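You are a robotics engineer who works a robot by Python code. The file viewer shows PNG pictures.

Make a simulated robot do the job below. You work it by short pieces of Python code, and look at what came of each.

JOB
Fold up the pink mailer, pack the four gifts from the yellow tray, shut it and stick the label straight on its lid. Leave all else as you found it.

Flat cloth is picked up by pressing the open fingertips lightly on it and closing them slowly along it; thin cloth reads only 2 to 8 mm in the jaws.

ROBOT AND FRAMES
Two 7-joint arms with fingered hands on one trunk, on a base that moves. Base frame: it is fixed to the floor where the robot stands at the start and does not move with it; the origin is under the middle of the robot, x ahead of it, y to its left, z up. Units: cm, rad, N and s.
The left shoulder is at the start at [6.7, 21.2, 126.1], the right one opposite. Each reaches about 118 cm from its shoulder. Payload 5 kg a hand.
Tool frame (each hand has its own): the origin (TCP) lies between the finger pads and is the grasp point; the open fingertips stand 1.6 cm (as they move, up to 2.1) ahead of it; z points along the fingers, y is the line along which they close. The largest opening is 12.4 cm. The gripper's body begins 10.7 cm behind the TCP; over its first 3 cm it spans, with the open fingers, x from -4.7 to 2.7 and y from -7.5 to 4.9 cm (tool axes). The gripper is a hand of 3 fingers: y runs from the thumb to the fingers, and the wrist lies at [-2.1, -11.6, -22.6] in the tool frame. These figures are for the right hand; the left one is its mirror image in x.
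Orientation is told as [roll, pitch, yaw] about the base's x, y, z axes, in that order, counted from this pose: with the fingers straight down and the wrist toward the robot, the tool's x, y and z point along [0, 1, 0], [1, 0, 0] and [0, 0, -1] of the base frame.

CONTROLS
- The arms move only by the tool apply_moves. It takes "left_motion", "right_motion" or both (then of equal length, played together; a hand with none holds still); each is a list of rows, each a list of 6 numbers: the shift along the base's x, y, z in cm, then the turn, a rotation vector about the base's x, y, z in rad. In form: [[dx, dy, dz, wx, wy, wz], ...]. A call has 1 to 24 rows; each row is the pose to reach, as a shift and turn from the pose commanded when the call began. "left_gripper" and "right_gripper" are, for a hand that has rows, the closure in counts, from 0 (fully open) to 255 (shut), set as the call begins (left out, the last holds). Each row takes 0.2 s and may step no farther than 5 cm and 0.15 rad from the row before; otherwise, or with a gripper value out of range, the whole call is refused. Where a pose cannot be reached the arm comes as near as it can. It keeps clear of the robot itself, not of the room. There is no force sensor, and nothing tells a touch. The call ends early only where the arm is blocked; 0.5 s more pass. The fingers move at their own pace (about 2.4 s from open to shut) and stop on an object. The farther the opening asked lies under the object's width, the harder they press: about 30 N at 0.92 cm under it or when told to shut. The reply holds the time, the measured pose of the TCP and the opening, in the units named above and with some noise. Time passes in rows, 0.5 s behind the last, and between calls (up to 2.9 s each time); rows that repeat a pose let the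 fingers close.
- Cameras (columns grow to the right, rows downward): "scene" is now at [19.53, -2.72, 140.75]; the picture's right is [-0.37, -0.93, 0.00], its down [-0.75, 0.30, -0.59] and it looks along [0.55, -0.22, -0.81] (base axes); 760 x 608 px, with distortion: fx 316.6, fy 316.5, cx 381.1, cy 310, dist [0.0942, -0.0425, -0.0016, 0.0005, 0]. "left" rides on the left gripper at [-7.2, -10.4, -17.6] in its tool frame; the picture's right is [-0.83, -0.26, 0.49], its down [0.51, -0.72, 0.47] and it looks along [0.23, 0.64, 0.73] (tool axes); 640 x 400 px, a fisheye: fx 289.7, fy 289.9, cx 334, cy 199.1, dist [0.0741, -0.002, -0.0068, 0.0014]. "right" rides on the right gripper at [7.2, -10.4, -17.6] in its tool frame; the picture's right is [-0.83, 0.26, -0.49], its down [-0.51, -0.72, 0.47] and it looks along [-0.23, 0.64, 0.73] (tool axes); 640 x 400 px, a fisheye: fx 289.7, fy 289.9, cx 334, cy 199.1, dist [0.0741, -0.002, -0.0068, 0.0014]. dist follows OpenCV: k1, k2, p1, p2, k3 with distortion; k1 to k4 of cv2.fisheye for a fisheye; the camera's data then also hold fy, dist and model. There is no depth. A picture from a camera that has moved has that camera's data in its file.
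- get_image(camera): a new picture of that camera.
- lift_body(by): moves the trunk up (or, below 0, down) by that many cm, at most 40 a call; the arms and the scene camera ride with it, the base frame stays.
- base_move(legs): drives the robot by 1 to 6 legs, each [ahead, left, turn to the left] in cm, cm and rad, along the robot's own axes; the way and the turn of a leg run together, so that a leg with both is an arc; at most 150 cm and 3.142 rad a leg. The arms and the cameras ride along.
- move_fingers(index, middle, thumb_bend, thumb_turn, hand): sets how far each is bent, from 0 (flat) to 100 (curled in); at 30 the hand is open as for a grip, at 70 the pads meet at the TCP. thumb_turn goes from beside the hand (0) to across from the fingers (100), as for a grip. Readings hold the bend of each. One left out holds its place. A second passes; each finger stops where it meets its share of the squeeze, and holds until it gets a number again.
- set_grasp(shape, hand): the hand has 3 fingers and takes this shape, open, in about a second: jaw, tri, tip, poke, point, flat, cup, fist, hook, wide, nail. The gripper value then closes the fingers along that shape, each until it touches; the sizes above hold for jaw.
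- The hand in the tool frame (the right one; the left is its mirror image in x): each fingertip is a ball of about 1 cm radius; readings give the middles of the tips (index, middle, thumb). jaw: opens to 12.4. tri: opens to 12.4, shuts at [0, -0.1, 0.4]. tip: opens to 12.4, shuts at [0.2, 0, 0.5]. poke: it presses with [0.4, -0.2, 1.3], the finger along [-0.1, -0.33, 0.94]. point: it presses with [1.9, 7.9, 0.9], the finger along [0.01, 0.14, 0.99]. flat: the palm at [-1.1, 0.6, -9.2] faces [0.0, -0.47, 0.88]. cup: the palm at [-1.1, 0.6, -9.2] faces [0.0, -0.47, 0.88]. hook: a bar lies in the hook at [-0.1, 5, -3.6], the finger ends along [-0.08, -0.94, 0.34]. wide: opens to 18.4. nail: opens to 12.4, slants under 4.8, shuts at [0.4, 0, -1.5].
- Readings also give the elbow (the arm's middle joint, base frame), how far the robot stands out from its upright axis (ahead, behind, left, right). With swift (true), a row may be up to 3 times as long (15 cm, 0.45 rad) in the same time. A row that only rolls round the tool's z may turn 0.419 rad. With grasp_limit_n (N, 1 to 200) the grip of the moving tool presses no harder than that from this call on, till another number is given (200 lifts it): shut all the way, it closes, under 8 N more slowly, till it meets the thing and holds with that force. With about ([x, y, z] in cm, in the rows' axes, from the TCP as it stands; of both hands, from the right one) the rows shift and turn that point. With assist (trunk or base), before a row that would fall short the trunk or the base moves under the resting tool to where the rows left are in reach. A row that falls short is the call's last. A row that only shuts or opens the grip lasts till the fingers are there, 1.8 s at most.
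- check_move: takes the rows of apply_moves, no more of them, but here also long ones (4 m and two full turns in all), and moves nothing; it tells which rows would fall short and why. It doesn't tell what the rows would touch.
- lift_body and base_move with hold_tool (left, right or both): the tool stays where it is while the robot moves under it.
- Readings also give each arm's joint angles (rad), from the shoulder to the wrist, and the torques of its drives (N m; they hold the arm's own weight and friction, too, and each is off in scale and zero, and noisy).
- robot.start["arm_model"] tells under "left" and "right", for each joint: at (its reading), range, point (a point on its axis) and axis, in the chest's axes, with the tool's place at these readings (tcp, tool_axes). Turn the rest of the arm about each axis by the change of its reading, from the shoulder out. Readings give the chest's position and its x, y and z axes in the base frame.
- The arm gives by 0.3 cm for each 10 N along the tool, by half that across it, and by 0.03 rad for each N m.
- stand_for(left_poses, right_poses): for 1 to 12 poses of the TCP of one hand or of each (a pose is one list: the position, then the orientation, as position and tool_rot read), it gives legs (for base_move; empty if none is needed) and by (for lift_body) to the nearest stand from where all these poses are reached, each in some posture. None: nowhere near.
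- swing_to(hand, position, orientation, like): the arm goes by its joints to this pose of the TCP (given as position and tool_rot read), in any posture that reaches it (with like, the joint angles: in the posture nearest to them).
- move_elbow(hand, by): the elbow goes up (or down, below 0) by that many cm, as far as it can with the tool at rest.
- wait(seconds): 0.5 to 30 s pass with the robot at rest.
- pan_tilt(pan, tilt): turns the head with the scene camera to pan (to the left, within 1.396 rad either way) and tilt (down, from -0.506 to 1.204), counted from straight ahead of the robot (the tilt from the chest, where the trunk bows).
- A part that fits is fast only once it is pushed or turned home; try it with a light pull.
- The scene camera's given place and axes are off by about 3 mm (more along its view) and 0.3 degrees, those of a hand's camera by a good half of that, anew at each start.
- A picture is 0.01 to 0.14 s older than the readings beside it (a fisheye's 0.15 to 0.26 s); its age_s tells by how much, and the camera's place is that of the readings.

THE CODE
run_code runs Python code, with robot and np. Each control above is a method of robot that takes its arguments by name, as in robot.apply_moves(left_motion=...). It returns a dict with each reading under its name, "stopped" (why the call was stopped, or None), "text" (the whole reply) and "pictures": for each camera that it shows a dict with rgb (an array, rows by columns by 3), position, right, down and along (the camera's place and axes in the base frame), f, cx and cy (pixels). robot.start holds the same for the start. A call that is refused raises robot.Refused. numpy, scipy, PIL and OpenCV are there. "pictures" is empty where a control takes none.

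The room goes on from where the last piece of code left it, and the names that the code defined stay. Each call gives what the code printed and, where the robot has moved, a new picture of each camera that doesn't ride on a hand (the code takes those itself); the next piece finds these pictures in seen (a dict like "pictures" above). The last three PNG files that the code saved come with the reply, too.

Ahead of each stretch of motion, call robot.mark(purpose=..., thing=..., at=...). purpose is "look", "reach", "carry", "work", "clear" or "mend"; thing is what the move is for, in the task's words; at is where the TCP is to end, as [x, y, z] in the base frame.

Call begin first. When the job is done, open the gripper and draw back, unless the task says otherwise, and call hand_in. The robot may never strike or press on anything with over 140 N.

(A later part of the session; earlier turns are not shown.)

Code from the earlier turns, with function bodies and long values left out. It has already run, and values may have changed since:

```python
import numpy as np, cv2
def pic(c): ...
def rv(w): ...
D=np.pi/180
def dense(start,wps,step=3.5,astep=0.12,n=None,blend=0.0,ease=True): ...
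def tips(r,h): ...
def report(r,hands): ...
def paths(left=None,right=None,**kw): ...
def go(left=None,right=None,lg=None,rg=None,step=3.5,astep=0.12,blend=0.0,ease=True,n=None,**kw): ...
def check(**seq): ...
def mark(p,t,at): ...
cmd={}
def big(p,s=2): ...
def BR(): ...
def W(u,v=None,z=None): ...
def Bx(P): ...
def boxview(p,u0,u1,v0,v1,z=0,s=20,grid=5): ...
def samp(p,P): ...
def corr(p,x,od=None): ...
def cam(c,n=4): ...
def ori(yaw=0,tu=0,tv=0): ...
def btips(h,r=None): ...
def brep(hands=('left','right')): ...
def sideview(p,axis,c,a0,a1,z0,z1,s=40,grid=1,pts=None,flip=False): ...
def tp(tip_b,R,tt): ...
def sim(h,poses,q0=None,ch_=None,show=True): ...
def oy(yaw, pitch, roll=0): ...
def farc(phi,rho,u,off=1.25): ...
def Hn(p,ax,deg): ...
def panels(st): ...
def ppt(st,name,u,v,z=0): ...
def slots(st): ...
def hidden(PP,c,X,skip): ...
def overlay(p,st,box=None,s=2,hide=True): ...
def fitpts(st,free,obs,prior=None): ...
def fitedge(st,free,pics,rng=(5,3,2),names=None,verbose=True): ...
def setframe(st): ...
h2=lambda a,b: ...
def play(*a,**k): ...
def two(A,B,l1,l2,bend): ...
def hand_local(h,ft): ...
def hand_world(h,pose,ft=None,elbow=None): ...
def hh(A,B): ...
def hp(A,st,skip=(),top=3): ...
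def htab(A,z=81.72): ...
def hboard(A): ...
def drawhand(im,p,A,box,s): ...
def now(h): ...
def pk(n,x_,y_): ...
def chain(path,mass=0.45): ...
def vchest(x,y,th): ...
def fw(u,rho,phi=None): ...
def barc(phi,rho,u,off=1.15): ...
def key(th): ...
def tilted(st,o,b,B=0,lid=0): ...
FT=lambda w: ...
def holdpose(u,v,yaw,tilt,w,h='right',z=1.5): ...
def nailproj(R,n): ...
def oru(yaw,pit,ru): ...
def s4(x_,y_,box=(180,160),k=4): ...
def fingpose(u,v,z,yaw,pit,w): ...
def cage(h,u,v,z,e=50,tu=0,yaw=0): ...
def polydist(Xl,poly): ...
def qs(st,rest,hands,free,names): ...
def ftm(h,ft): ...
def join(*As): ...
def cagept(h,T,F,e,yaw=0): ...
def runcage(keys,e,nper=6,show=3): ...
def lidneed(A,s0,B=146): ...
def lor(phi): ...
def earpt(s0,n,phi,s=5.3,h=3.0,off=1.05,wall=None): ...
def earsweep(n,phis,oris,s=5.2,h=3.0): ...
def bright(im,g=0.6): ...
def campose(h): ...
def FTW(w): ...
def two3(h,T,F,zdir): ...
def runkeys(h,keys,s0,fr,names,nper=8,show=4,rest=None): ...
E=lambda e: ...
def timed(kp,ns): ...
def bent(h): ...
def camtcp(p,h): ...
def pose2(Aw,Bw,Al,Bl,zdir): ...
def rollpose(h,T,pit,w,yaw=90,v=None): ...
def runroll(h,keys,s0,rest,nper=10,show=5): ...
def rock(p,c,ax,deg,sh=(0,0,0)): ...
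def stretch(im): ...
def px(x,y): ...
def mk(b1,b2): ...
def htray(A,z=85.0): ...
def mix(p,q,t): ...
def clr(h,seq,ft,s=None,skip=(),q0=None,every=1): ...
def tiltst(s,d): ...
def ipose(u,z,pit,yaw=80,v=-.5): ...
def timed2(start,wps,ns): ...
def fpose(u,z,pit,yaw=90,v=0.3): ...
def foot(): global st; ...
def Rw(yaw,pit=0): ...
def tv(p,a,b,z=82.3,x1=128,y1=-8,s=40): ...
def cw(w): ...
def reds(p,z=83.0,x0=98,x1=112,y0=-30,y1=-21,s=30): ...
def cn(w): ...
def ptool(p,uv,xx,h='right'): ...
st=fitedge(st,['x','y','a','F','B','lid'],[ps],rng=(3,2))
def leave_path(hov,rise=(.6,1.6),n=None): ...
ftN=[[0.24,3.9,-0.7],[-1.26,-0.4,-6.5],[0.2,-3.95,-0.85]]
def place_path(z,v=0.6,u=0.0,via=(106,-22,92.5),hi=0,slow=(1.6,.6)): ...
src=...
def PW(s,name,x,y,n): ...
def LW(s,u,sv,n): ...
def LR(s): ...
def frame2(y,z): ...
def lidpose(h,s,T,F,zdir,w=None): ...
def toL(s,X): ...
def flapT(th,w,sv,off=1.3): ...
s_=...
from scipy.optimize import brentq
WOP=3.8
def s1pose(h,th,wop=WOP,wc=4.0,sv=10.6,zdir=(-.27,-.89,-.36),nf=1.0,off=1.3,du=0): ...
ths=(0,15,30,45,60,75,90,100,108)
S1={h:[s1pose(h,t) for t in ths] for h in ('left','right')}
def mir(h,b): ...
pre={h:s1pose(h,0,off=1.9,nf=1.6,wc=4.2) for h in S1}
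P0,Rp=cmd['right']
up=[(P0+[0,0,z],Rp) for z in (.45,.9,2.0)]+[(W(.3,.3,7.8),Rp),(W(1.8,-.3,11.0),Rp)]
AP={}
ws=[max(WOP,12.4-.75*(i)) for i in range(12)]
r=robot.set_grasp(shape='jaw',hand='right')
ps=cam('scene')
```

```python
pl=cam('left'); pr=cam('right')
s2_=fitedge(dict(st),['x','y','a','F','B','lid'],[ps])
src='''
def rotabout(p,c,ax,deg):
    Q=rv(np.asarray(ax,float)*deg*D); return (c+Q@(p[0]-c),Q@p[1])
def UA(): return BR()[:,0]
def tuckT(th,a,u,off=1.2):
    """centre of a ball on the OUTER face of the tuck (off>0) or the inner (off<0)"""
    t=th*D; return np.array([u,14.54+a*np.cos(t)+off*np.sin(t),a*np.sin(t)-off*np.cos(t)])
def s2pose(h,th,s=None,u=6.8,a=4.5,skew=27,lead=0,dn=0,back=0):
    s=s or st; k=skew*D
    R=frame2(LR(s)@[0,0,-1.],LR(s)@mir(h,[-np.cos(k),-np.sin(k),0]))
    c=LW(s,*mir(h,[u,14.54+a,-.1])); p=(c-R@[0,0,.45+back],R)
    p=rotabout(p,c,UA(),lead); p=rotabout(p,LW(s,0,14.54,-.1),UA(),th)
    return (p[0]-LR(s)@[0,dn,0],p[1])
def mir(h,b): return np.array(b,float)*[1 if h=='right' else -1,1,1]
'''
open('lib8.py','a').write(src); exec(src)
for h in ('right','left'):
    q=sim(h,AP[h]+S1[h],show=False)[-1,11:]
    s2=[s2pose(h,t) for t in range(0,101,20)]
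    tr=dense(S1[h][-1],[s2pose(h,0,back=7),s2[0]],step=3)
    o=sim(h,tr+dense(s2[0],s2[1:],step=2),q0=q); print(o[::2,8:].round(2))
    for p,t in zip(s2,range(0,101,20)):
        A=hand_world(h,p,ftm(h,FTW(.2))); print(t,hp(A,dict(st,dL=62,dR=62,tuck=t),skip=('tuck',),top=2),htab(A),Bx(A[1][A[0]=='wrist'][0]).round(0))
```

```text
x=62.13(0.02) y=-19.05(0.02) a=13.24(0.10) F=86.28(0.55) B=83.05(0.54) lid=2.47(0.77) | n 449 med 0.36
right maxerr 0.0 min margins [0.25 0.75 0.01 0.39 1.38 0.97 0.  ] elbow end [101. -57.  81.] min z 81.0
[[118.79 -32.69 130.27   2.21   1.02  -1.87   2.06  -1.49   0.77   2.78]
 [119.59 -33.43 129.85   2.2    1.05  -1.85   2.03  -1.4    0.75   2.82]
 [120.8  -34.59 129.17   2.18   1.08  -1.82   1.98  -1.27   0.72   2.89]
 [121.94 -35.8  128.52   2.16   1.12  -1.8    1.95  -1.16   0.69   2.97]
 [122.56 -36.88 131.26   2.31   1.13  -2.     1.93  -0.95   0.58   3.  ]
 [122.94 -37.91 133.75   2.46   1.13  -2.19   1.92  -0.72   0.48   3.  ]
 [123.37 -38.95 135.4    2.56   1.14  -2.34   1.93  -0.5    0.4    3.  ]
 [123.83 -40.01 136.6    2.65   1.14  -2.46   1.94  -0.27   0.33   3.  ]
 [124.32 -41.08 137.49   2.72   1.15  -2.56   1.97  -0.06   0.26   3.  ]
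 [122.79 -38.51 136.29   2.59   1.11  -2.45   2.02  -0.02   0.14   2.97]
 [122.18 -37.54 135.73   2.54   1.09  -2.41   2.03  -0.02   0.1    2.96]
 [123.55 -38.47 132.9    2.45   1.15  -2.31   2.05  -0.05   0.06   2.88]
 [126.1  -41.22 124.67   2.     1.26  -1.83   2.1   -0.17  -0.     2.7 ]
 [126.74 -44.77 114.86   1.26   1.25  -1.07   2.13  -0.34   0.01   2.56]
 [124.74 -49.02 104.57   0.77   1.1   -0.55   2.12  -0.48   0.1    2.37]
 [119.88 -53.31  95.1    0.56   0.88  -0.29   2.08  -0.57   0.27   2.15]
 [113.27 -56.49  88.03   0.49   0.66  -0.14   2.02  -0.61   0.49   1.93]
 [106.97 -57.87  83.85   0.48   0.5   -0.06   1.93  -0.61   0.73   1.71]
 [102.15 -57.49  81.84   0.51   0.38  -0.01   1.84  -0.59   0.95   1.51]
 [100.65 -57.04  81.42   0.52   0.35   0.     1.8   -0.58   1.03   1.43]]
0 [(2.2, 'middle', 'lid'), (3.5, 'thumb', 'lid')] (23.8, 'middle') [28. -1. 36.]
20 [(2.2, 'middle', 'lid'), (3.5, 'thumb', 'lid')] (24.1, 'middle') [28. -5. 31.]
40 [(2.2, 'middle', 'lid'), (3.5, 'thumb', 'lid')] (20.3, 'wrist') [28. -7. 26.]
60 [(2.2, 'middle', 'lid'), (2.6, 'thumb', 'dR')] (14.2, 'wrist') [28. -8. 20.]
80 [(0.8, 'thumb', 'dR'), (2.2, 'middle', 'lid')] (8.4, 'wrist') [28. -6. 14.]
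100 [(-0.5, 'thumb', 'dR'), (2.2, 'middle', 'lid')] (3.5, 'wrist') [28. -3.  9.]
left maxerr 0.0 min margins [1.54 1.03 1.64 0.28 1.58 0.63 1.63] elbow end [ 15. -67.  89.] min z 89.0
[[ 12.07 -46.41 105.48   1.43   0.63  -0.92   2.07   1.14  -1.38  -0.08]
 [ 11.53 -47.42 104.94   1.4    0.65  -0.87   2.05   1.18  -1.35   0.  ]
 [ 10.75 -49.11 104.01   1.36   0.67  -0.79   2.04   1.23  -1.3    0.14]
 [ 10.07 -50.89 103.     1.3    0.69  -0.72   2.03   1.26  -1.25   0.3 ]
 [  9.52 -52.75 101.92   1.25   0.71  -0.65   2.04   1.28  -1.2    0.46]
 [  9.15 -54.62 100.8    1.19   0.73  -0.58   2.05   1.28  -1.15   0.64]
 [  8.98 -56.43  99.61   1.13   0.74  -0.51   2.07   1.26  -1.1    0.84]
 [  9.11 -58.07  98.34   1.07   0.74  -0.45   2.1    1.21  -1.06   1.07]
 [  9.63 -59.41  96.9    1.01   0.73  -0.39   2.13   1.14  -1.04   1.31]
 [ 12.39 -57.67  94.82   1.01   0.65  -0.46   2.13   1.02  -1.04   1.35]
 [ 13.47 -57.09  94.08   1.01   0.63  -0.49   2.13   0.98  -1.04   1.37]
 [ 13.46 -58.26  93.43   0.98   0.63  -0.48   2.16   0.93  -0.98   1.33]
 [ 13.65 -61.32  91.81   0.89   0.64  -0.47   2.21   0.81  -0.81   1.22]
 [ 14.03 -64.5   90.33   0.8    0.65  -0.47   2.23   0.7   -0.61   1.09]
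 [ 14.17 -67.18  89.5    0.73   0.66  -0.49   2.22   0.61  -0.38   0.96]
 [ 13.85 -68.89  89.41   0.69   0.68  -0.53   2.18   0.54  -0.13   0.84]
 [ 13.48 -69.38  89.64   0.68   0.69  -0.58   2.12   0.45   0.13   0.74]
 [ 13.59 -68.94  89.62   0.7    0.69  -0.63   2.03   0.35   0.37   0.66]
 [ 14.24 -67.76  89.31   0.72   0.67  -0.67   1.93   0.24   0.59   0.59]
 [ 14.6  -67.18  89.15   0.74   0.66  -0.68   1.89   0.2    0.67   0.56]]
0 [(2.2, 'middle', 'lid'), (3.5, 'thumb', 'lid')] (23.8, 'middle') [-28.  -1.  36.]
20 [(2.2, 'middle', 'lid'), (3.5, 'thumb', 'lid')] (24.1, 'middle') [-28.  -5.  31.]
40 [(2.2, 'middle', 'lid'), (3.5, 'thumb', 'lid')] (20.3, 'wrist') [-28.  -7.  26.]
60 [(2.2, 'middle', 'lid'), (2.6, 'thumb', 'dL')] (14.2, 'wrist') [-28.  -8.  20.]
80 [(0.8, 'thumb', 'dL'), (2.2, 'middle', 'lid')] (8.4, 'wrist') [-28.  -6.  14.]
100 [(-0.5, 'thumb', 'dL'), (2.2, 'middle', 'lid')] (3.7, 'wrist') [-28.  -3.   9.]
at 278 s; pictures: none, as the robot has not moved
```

```python
AP={}
for h in ('right','left'):
    c0=cmd[h]; p=pre[h]; b=Bx(p[0])
    wp=[(W(b+mir(h,[1.3 if h=='right' else 3.8,-4.6,3.3])),mix(c0,p,.75)[1]),(W(b+mir(h,[2.0,.1,4.0])),p[1]),p]
    AP[h]=dense(c0,wp,step=3.5,blend=2.0,n=12)
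clr('right',AP['right'],[ftm('right',FTW(w)) for w in ws],st,every=2)
clr('left',AP['left'],[ftm('left',FTW(max(WOP,w-2.8))) for w in ws],st,every=2)
c=check(left=AP['left'],right=AP['right'])
if 'every row is in reach' in c['text']:
    mark('reach','dust flaps of the pink mailer',pre['right'][0])
    r=play(left=AP['left'],right=AP['right'],lg=cn(WOP),rg=cn(WOP),grasp_limit_n=200)
    for h in ('left','right'): print(h,toL(st,tips(r,h)).round(2).tolist(), r[h+'_fingertips'])
    ps=cam('scene'); pl=cam('left'); pr=cam('right')
    overlay(ps,st,(290,170,550,410),4).save('s.png'); overlay(pl,st,None,2).save('l.png'); overlay(pr,st,None,2).save('r.png')
```

```text
0 [ 2.3 -0.1 11.4] ik 0.0 m 0.5 3 [(2.7, 'thumb', 'brR'), (2.7, 'thumb', 'iR')] tab (10.1, 'thumb') tray (24.2, 'thumb') brd (21.4, 'arm')
2 [ 5.8  1.1 14.3] ik 0.0 m 0.55 3 [(4.7, 'palm', 'tuck'), (5.0, 'thumb', 'brR')] tab (12.7, 'thumb') tray (23.4, 'thumb') brd (18.7, 'wrist')
4 [ 9.5  2.4 17.5] ik 0.0 m 0.61 3 [(3.1, 'thumb', 'dR'), (4.9, 'thumb', 'lid')] tab (15.7, 'thumb') tray (23.1, 'thumb') brd (16.2, 'wrist')
6 [13.2  3.7 20.6] ik 0.0 m 0.69 3 [(1.6, 'thumb', 'dR'), (6.0, 'middle', 'lid')] tab (18.9, 'thumb') tray (23.6, 'thumb') brd (15.0, 'wrist')
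8 [14.6  7.3 21.9] ik 0.0 m 0.64 5 [(1.5, 'thumb', 'dR'), (3.0, 'middle', 'lid')] tab (20.3, 'thumb') tray (25.7, 'thumb') brd (13.3, 'wrist')
10 [13.2  8.6 18.9] ik 0.0 m 0.65 5 [(1.0, 'thumb', 'dR'), (1.1, 'middle', 'lid')] tab (17.4, 'thumb') tray (25.6, 'thumb') brd (10.2, 'cam')
11 [12.9  8.6 18.1] ik 0.0 m 0.66 5 [(0.7, 'middle', 'lid'), (0.7, 'thumb', 'dR')] tab (16.6, 'thumb') tray (25.5, 'thumb') brd (9.9, 'cam')
0 [-21.7  -1.9  12.9] ik 0.0 m 0.44 3 [(6.7, 'index', 'brL'), (6.7, 'index', 'oL')] tab (10.1, 'thumb') tray (48.5, 'index') brd (48.6, 'middle')
2 [-20.2  -0.2  15.4] ik 0.0 m 0.49 3 [(7.5, 'middle', 'dL'), (8.3, 'index', 'brL')] tab (12.8, 'thumb') tray (48.7, 'index') brd (48.1, 'middle')
4 [-18.6   1.7  18.1] ik 0.0 m 0.55 3 [(6.6, 'middle', 'dL'), (6.6, 'thumb', 'dL')] tab (15.9, 'thumb') tray (49.0, 'middle') brd (47.5, 'middle')
6 [-17.    3.6  20.8] ik 0.0 m 0.56 5 [(3.5, 'thumb', 'dL'), (5.4, 'middle', 'dL')] tab (18.9, 'thumb') tray (49.4, 'middle') brd (47.0, 'middle')
8 [-15.4   7.3  21.9] ik 0.0 m 0.44 5 [(1.2, 'thumb', 'dL'), (2.3, 'middle', 'dL')] tab (20.4, 'thumb') tray (49.5, 'middle') brd (45.7, 'middle')
10 [-13.2   8.6  18.8] ik 0.0 m 0.45 5 [(0.5, 'thumb', 'dL'), (0.7, 'middle', 'dL')] tab (17.4, 'thumb') tray (46.8, 'middle') brd (43.0, 'middle')
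11 [-12.9   8.6  18.1] ik 0.0 m 0.45 5 [(0.6, 'middle', 'lid'), (0.6, 'thumb', 'dL')] tab (16.6, 'thumb') tray (46.2, 'middle') brd (42.5, 'middle')
every row is in reach
left fingertips at the last pose, as now bent (base frame): [[51.9, -17.6, 99.7], [53.2, -15.8, 100.6], [43.1, -10.3, 99.4]]
right fingertips at the last pose, as now bent (base frame): [[70.1, -14.1, 99.7], [67.9, -13.2, 100.7], [75.9, -1.4, 99.5]]
left P [ 47.43 -13.77 100.19] rpy [ 23.   -3.7 -35.8] err [-0.2  -0.18  0.18] [-0.1 -0.2  0.3] w 3.76 elb [ 11. -47. 105.] marg 0.45
right P [ 72.77  -7.84 100.19] rpy [ -22.9   -3.7 -117.5] err [ 0.1  -0.12  0.18] [-0.3  0.1  0.1] w 3.78 elb [116. -30. 124.] marg 0.66
left [[-11.68, 10.2, 3.07], [-9.9, 11.34, 1.72], [-14.93, 10.74, -1.75]] [[-0.85, 2.77, 0.54], [1.65, 2.91, 0.51], [-0.01, -3.0, 0.41]]
right [[11.43, 10.25, 3.19], [9.78, 11.3, 1.7], [14.79, 10.74, -1.76]] [[0.82, 2.91, 0.49], [-1.64, 2.84, 0.55], [0.03, -3.04, 0.4]]
at 281 s; pictures: scene, s.png, l.png, r.png
```

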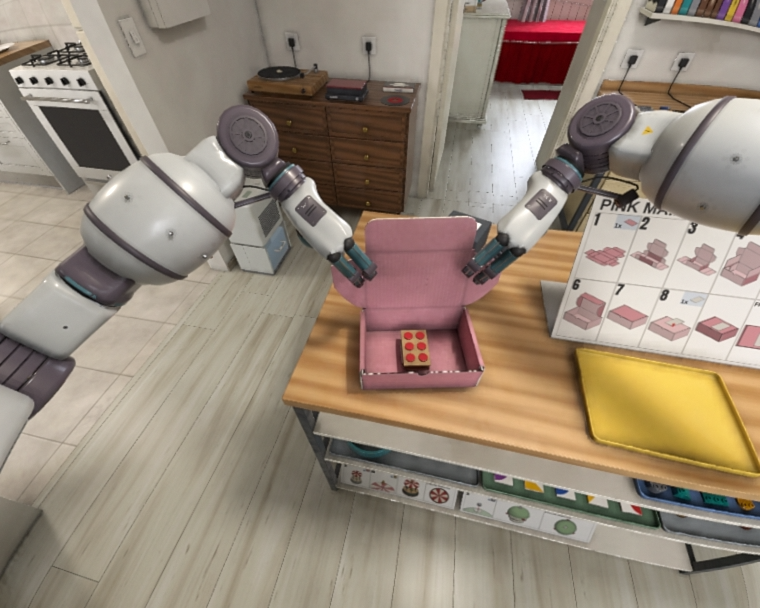

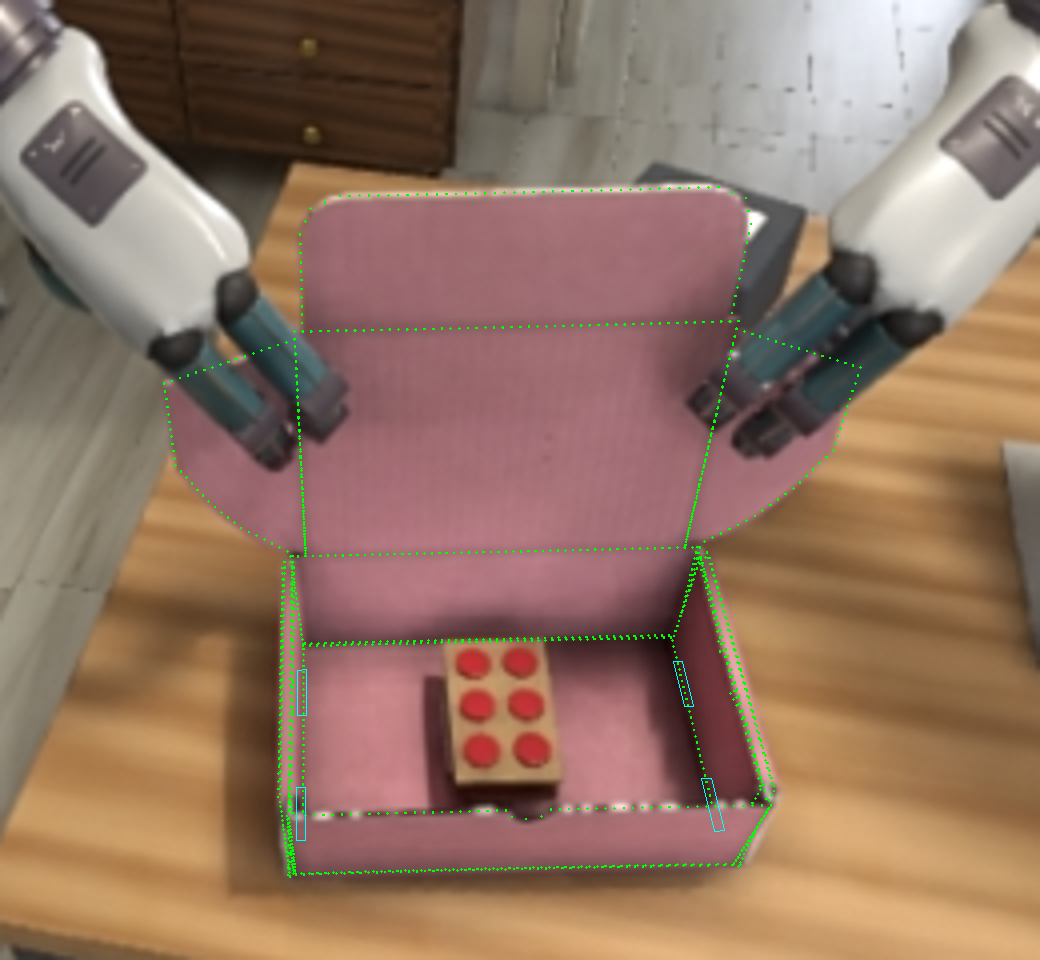

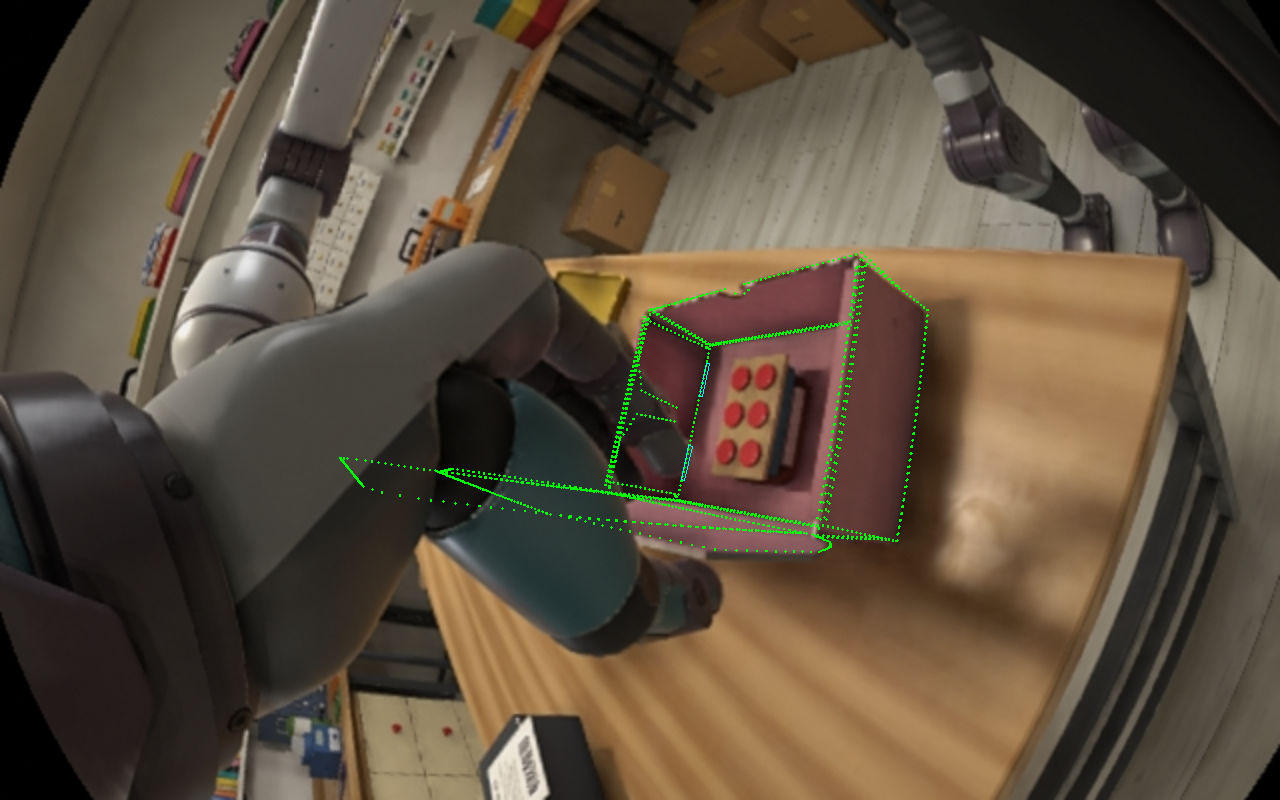

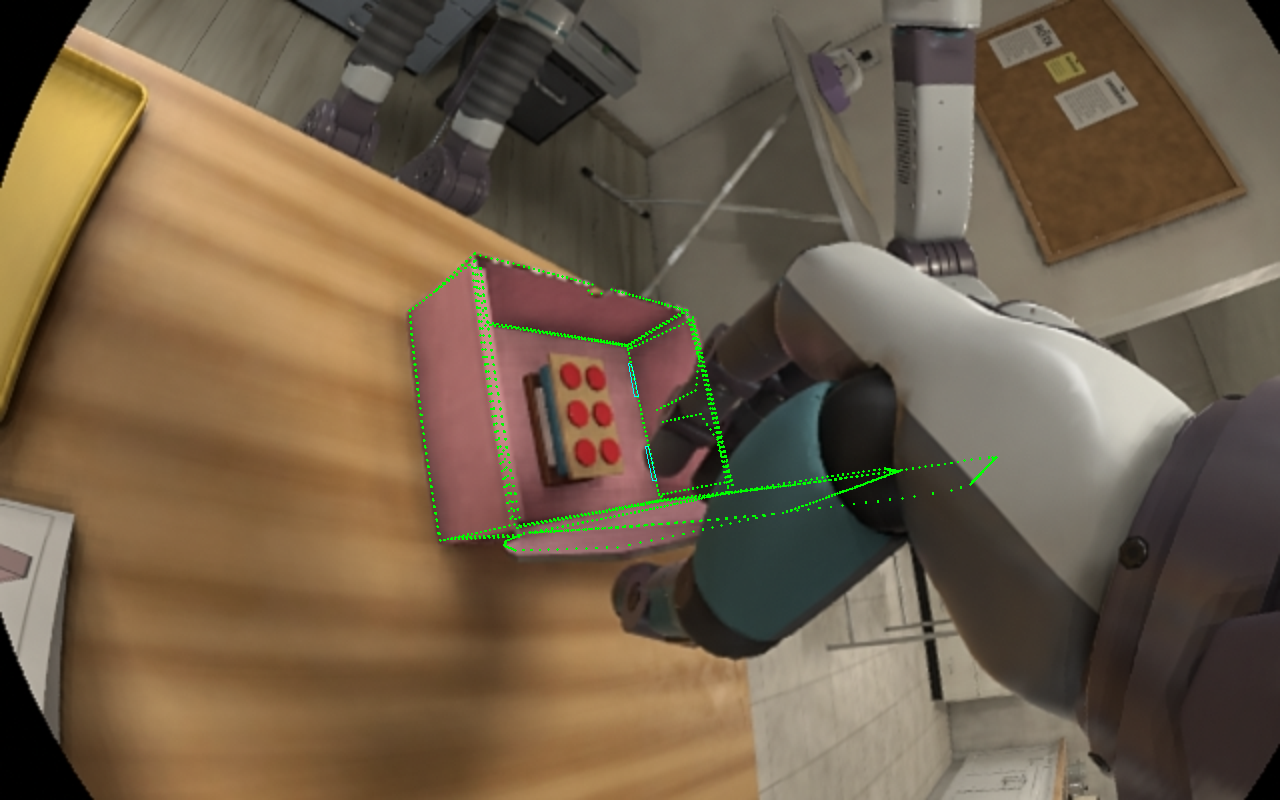

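```python
mark('work','dust flaps of the pink mailer',S1['right'][-1][0])
ths=(0,8,17,27,38,50)
sq={h:[s1pose(h,t,sv=10.45) for t in ths] for h in ('left','right')}
r=play(left=sq['left'],right=sq['right'])
for h in ('left','right'): print(h,toL(st,tips(r,h)).round(2).tolist(), r[h+'_fingertips'])
ps=cam('scene'); pl=cam('left'); pr=cam('right'); s_=dict(st,dL=50,dR=50)
overlay(ps,s_,(290,170,550,410),4).save('s.png'); overlay(pl,s_,(200,80,520,330),3).save('l.png'); overlay(pr,s_,(160,80,480,330),3).save('r.png')
```

```text
Traceback (most recent call last):
  File "code204", line 4, in <module>
    r=play(left=sq['left'],right=sq['right'])
  File "code21", line 5, in play
    r=_play(*a,**k); LOG.append({x:y for x,y in r.items() if x!='pictures'}); return r
Refused: row 1 steps farther than a row can; nothing moved
at 281 s; pictures: scene
```

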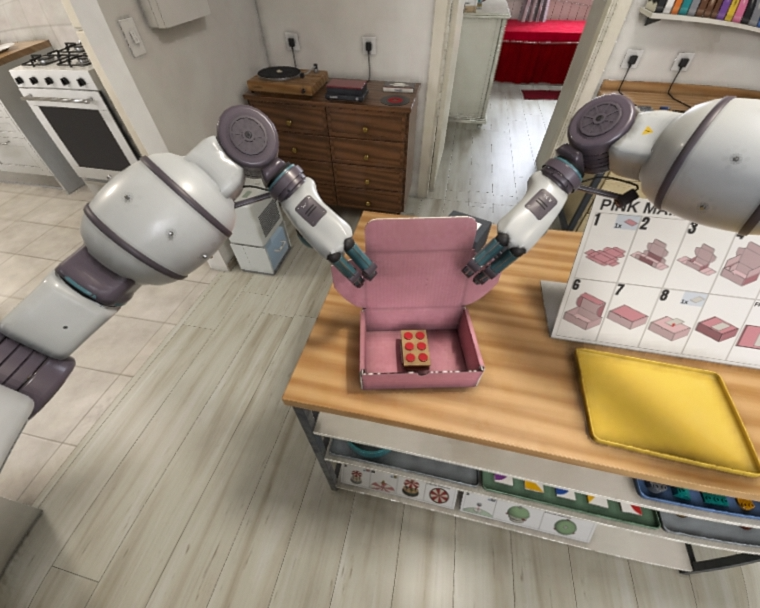

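```python
def fine(c0,seq,astep=.135,step=4.5):
    out=[];a=c0
    for p in seq:
        ang=np.arccos(np.clip((np.trace(a[1].T@p[1])-1)/2,-1,1)); n=max(1,int(np.ceil(max(ang/astep,np.linalg.norm(p[0]-a[0])/step))))
        out+=[mix(a,p,(i+1)/n) for i in range(n)]; a=p
    return out
ths=(0,7,14,21,28,35,42,50)
sq={h:fine(cmd[h],[s1pose(h,t,sv=10.45) for t in ths]) for h in ('left','right')}
print(len(sq['left']),len(sq['right']))
r=play(left=sq['left'],right=sq['right'])
for h in ('left','right'): print(h,toL(st,tips(r,h)).round(2).tolist(), r[h+'_fingertips'])
ps=cam('scene'); pl=cam('left'); pr=cam('right'); s_=dict(st,dL=50,dR=50)
overlay(ps,s_,(290,170,550,410),4).save('s.png'); overlay(pl,s_,(200,80,520,330),3).save('l.png'); overlay(pr,s_,(160,80,480,330),3).save('r.png')
```

```text
9 9
left P [ 49.83 -15.29 100.33] rpy [16.2  0.  10.5] err [-0.02 -0.14  0.24] [-0.  -0.2 -0.1] w 3.71 elb [ 10. -50. 105.] marg 0.47
right P [ 71.43 -10.07 100.28] rpy [ -16.1    0.1 -164.2] err [0.06 0.03 0.19] [-0.1  0.  -0. ] w 3.8 elb [121. -34. 128.] marg 0.53
left [[-8.37, 10.2, 3.39], [-8.37, 11.17, 1.15], [-14.08, 10.78, 2.38]] [[-0.85, 2.77, 0.54], [1.59, 2.66, 0.47], [0.04, -2.98, 0.3]]
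right [[8.24, 10.22, 3.23], [8.2, 11.07, 0.92], [14.11, 10.76, 2.28]] [[0.82, 2.91, 0.49], [-1.64, 2.84, 0.55], [0.0, -3.0, 0.27]]
at 283 s; pictures: scene, s.png, l.png, r.png
```

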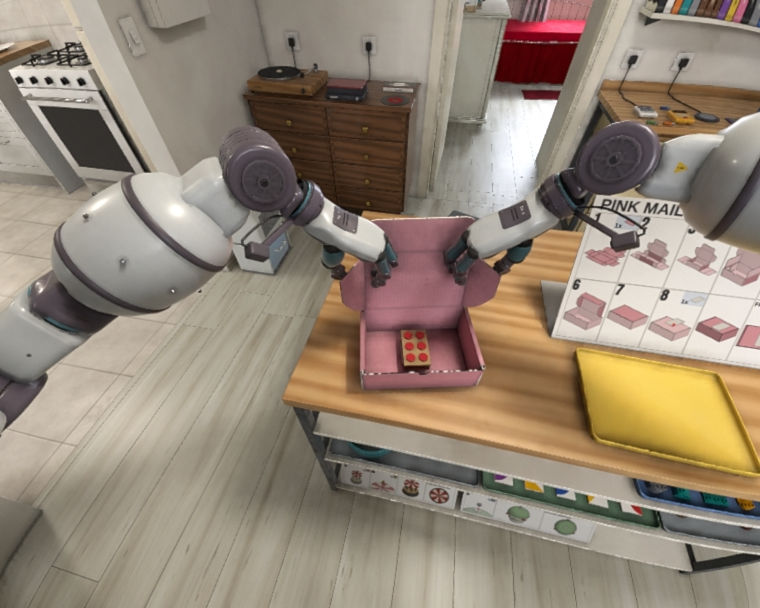

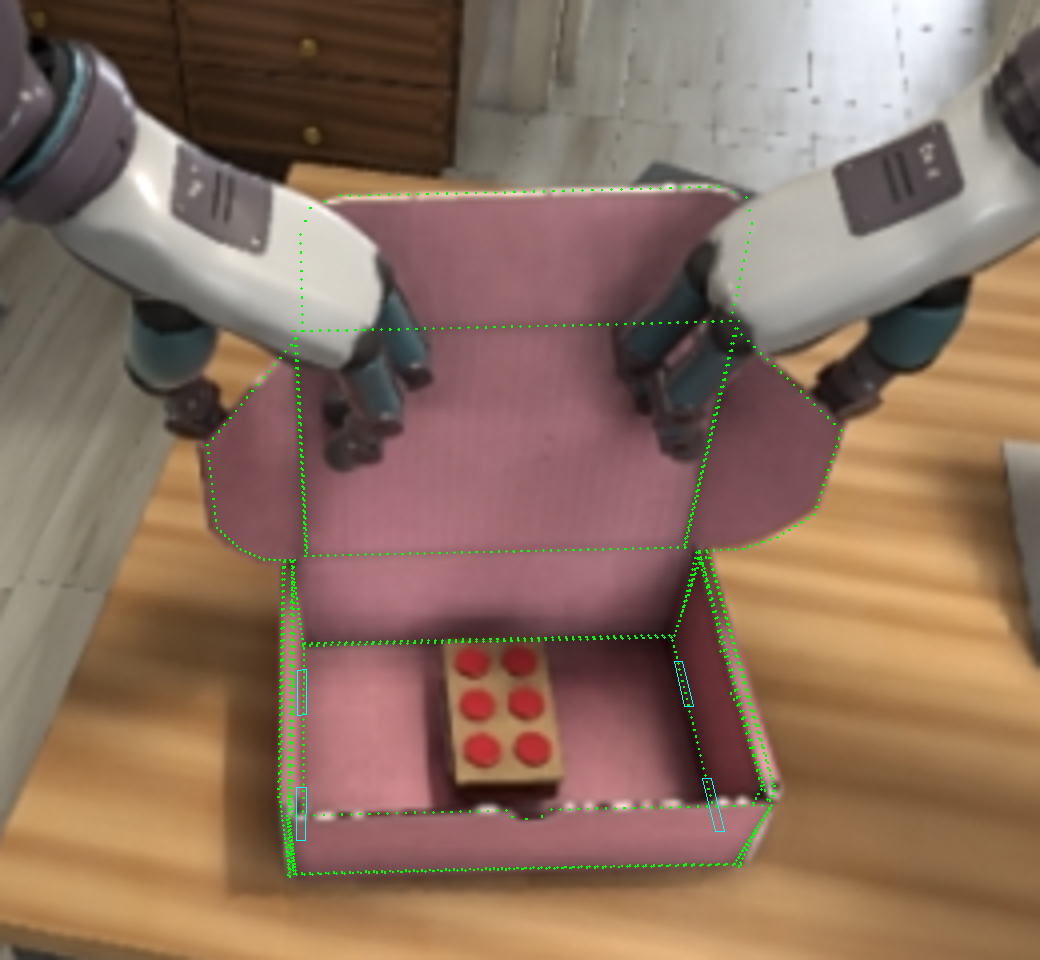

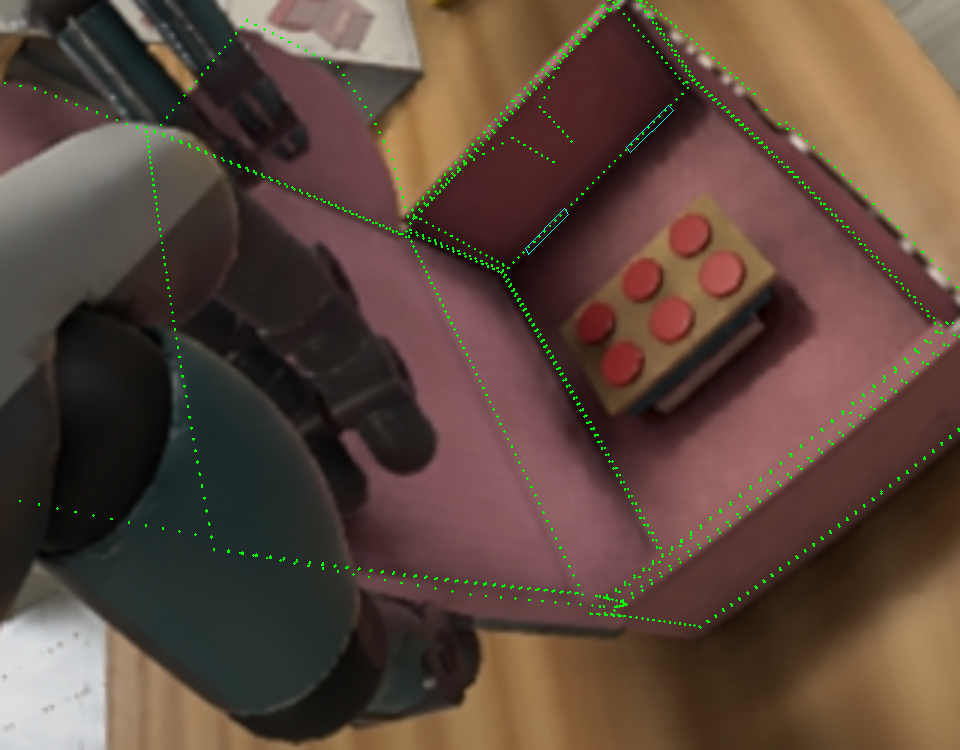

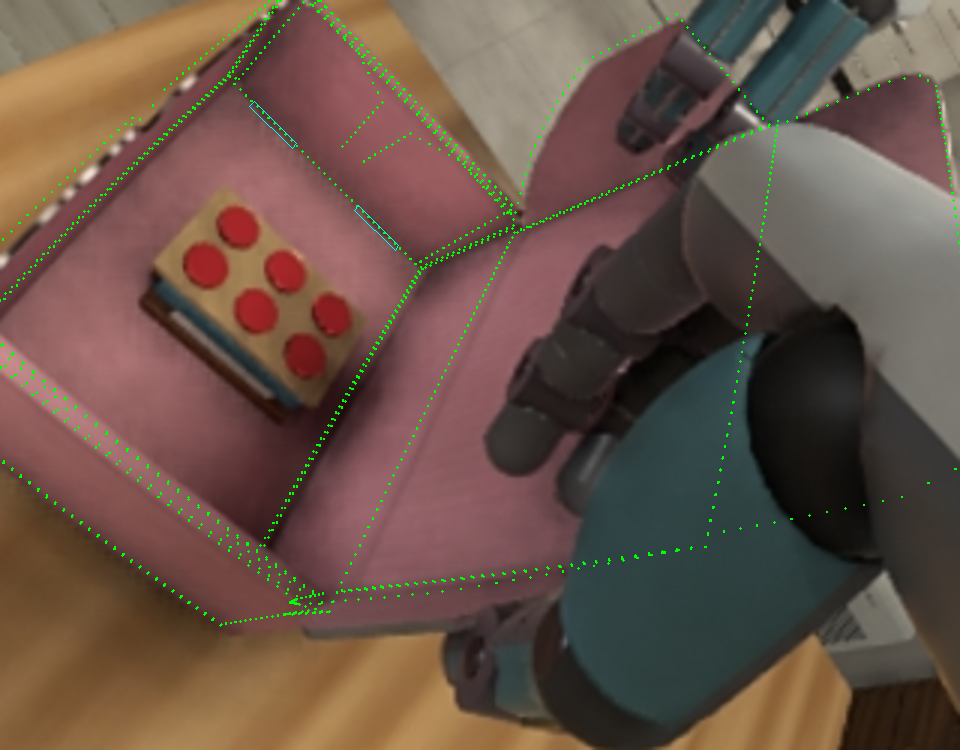

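```python
ths=(60,70,80,90,100,108)
sq={h:fine(cmd[h],[s1pose(h,t,sv=10.45,nf=1.0+max(0,t-80)*.008) for t in ths]) for h in ('left','right')}
print(len(sq['left']),len(sq['right']))
r=play(left=sq['left'],right=sq['right'])
for h in ('left','right'): print(h,toL(st,tips(r,h)).round(2).tolist(), r[h+'_fingertips'])
ps=cam('scene'); pl=cam('left'); pr=cam('right'); s_=dict(st,dL=105,dR=105)
s_=fitedge(s_,['x','y','a','F','B','lid','dL','dR'],[ps,pl,pr])
overlay(ps,s_,(290,170,550,410),4).save('s.png'); overlay(pl,s_,(200,0,560,330),3).save('l.png'); overlay(pr,s_,(120,0,480,330),3).save('r.png')
```

```text
6 6
left P [ 53.35 -15.61 100.26] rpy [10.6  1.5 28.1] err [-0.14 -0.27  0.04] [-0.1  0.   0.1] w 3.79 elb [ 12. -47. 105.] marg 0.44
right P [ 68.27 -12.15 100.44] rpy [-10.7   1.4 178.1] err [ 0.07 -0.26  0.22] [ 0.   0.1 -0.3] w 3.73 elb [119. -33. 130.] marg 0.27
left [[-4.91, 10.09, 3.71], [-5.39, 10.8, 1.53], [-10.65, 10.42, 4.51]] [[-0.85, 2.77, 0.54], [1.49, 2.86, 0.47], [-0.08, -2.99, 0.43]]
right [[4.58, 10.33, 3.7], [5.11, 11.02, 1.47], [10.46, 10.59, 4.68]] [[0.82, 2.91, 0.49], [-1.57, 2.98, 0.46], [0.18, -3.02, 0.4]]
x=62.07(0.01) y=-19.10(0.01) a=14.38(0.07) F=86.52(0.27) B=83.26(0.25) lid=1.14(0.41) dL=103.65(0.36) dR=100.06(0.52) | n 1215 med 0.5
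at 285 s; pictures: scene, s.png, l.png, r.png
```

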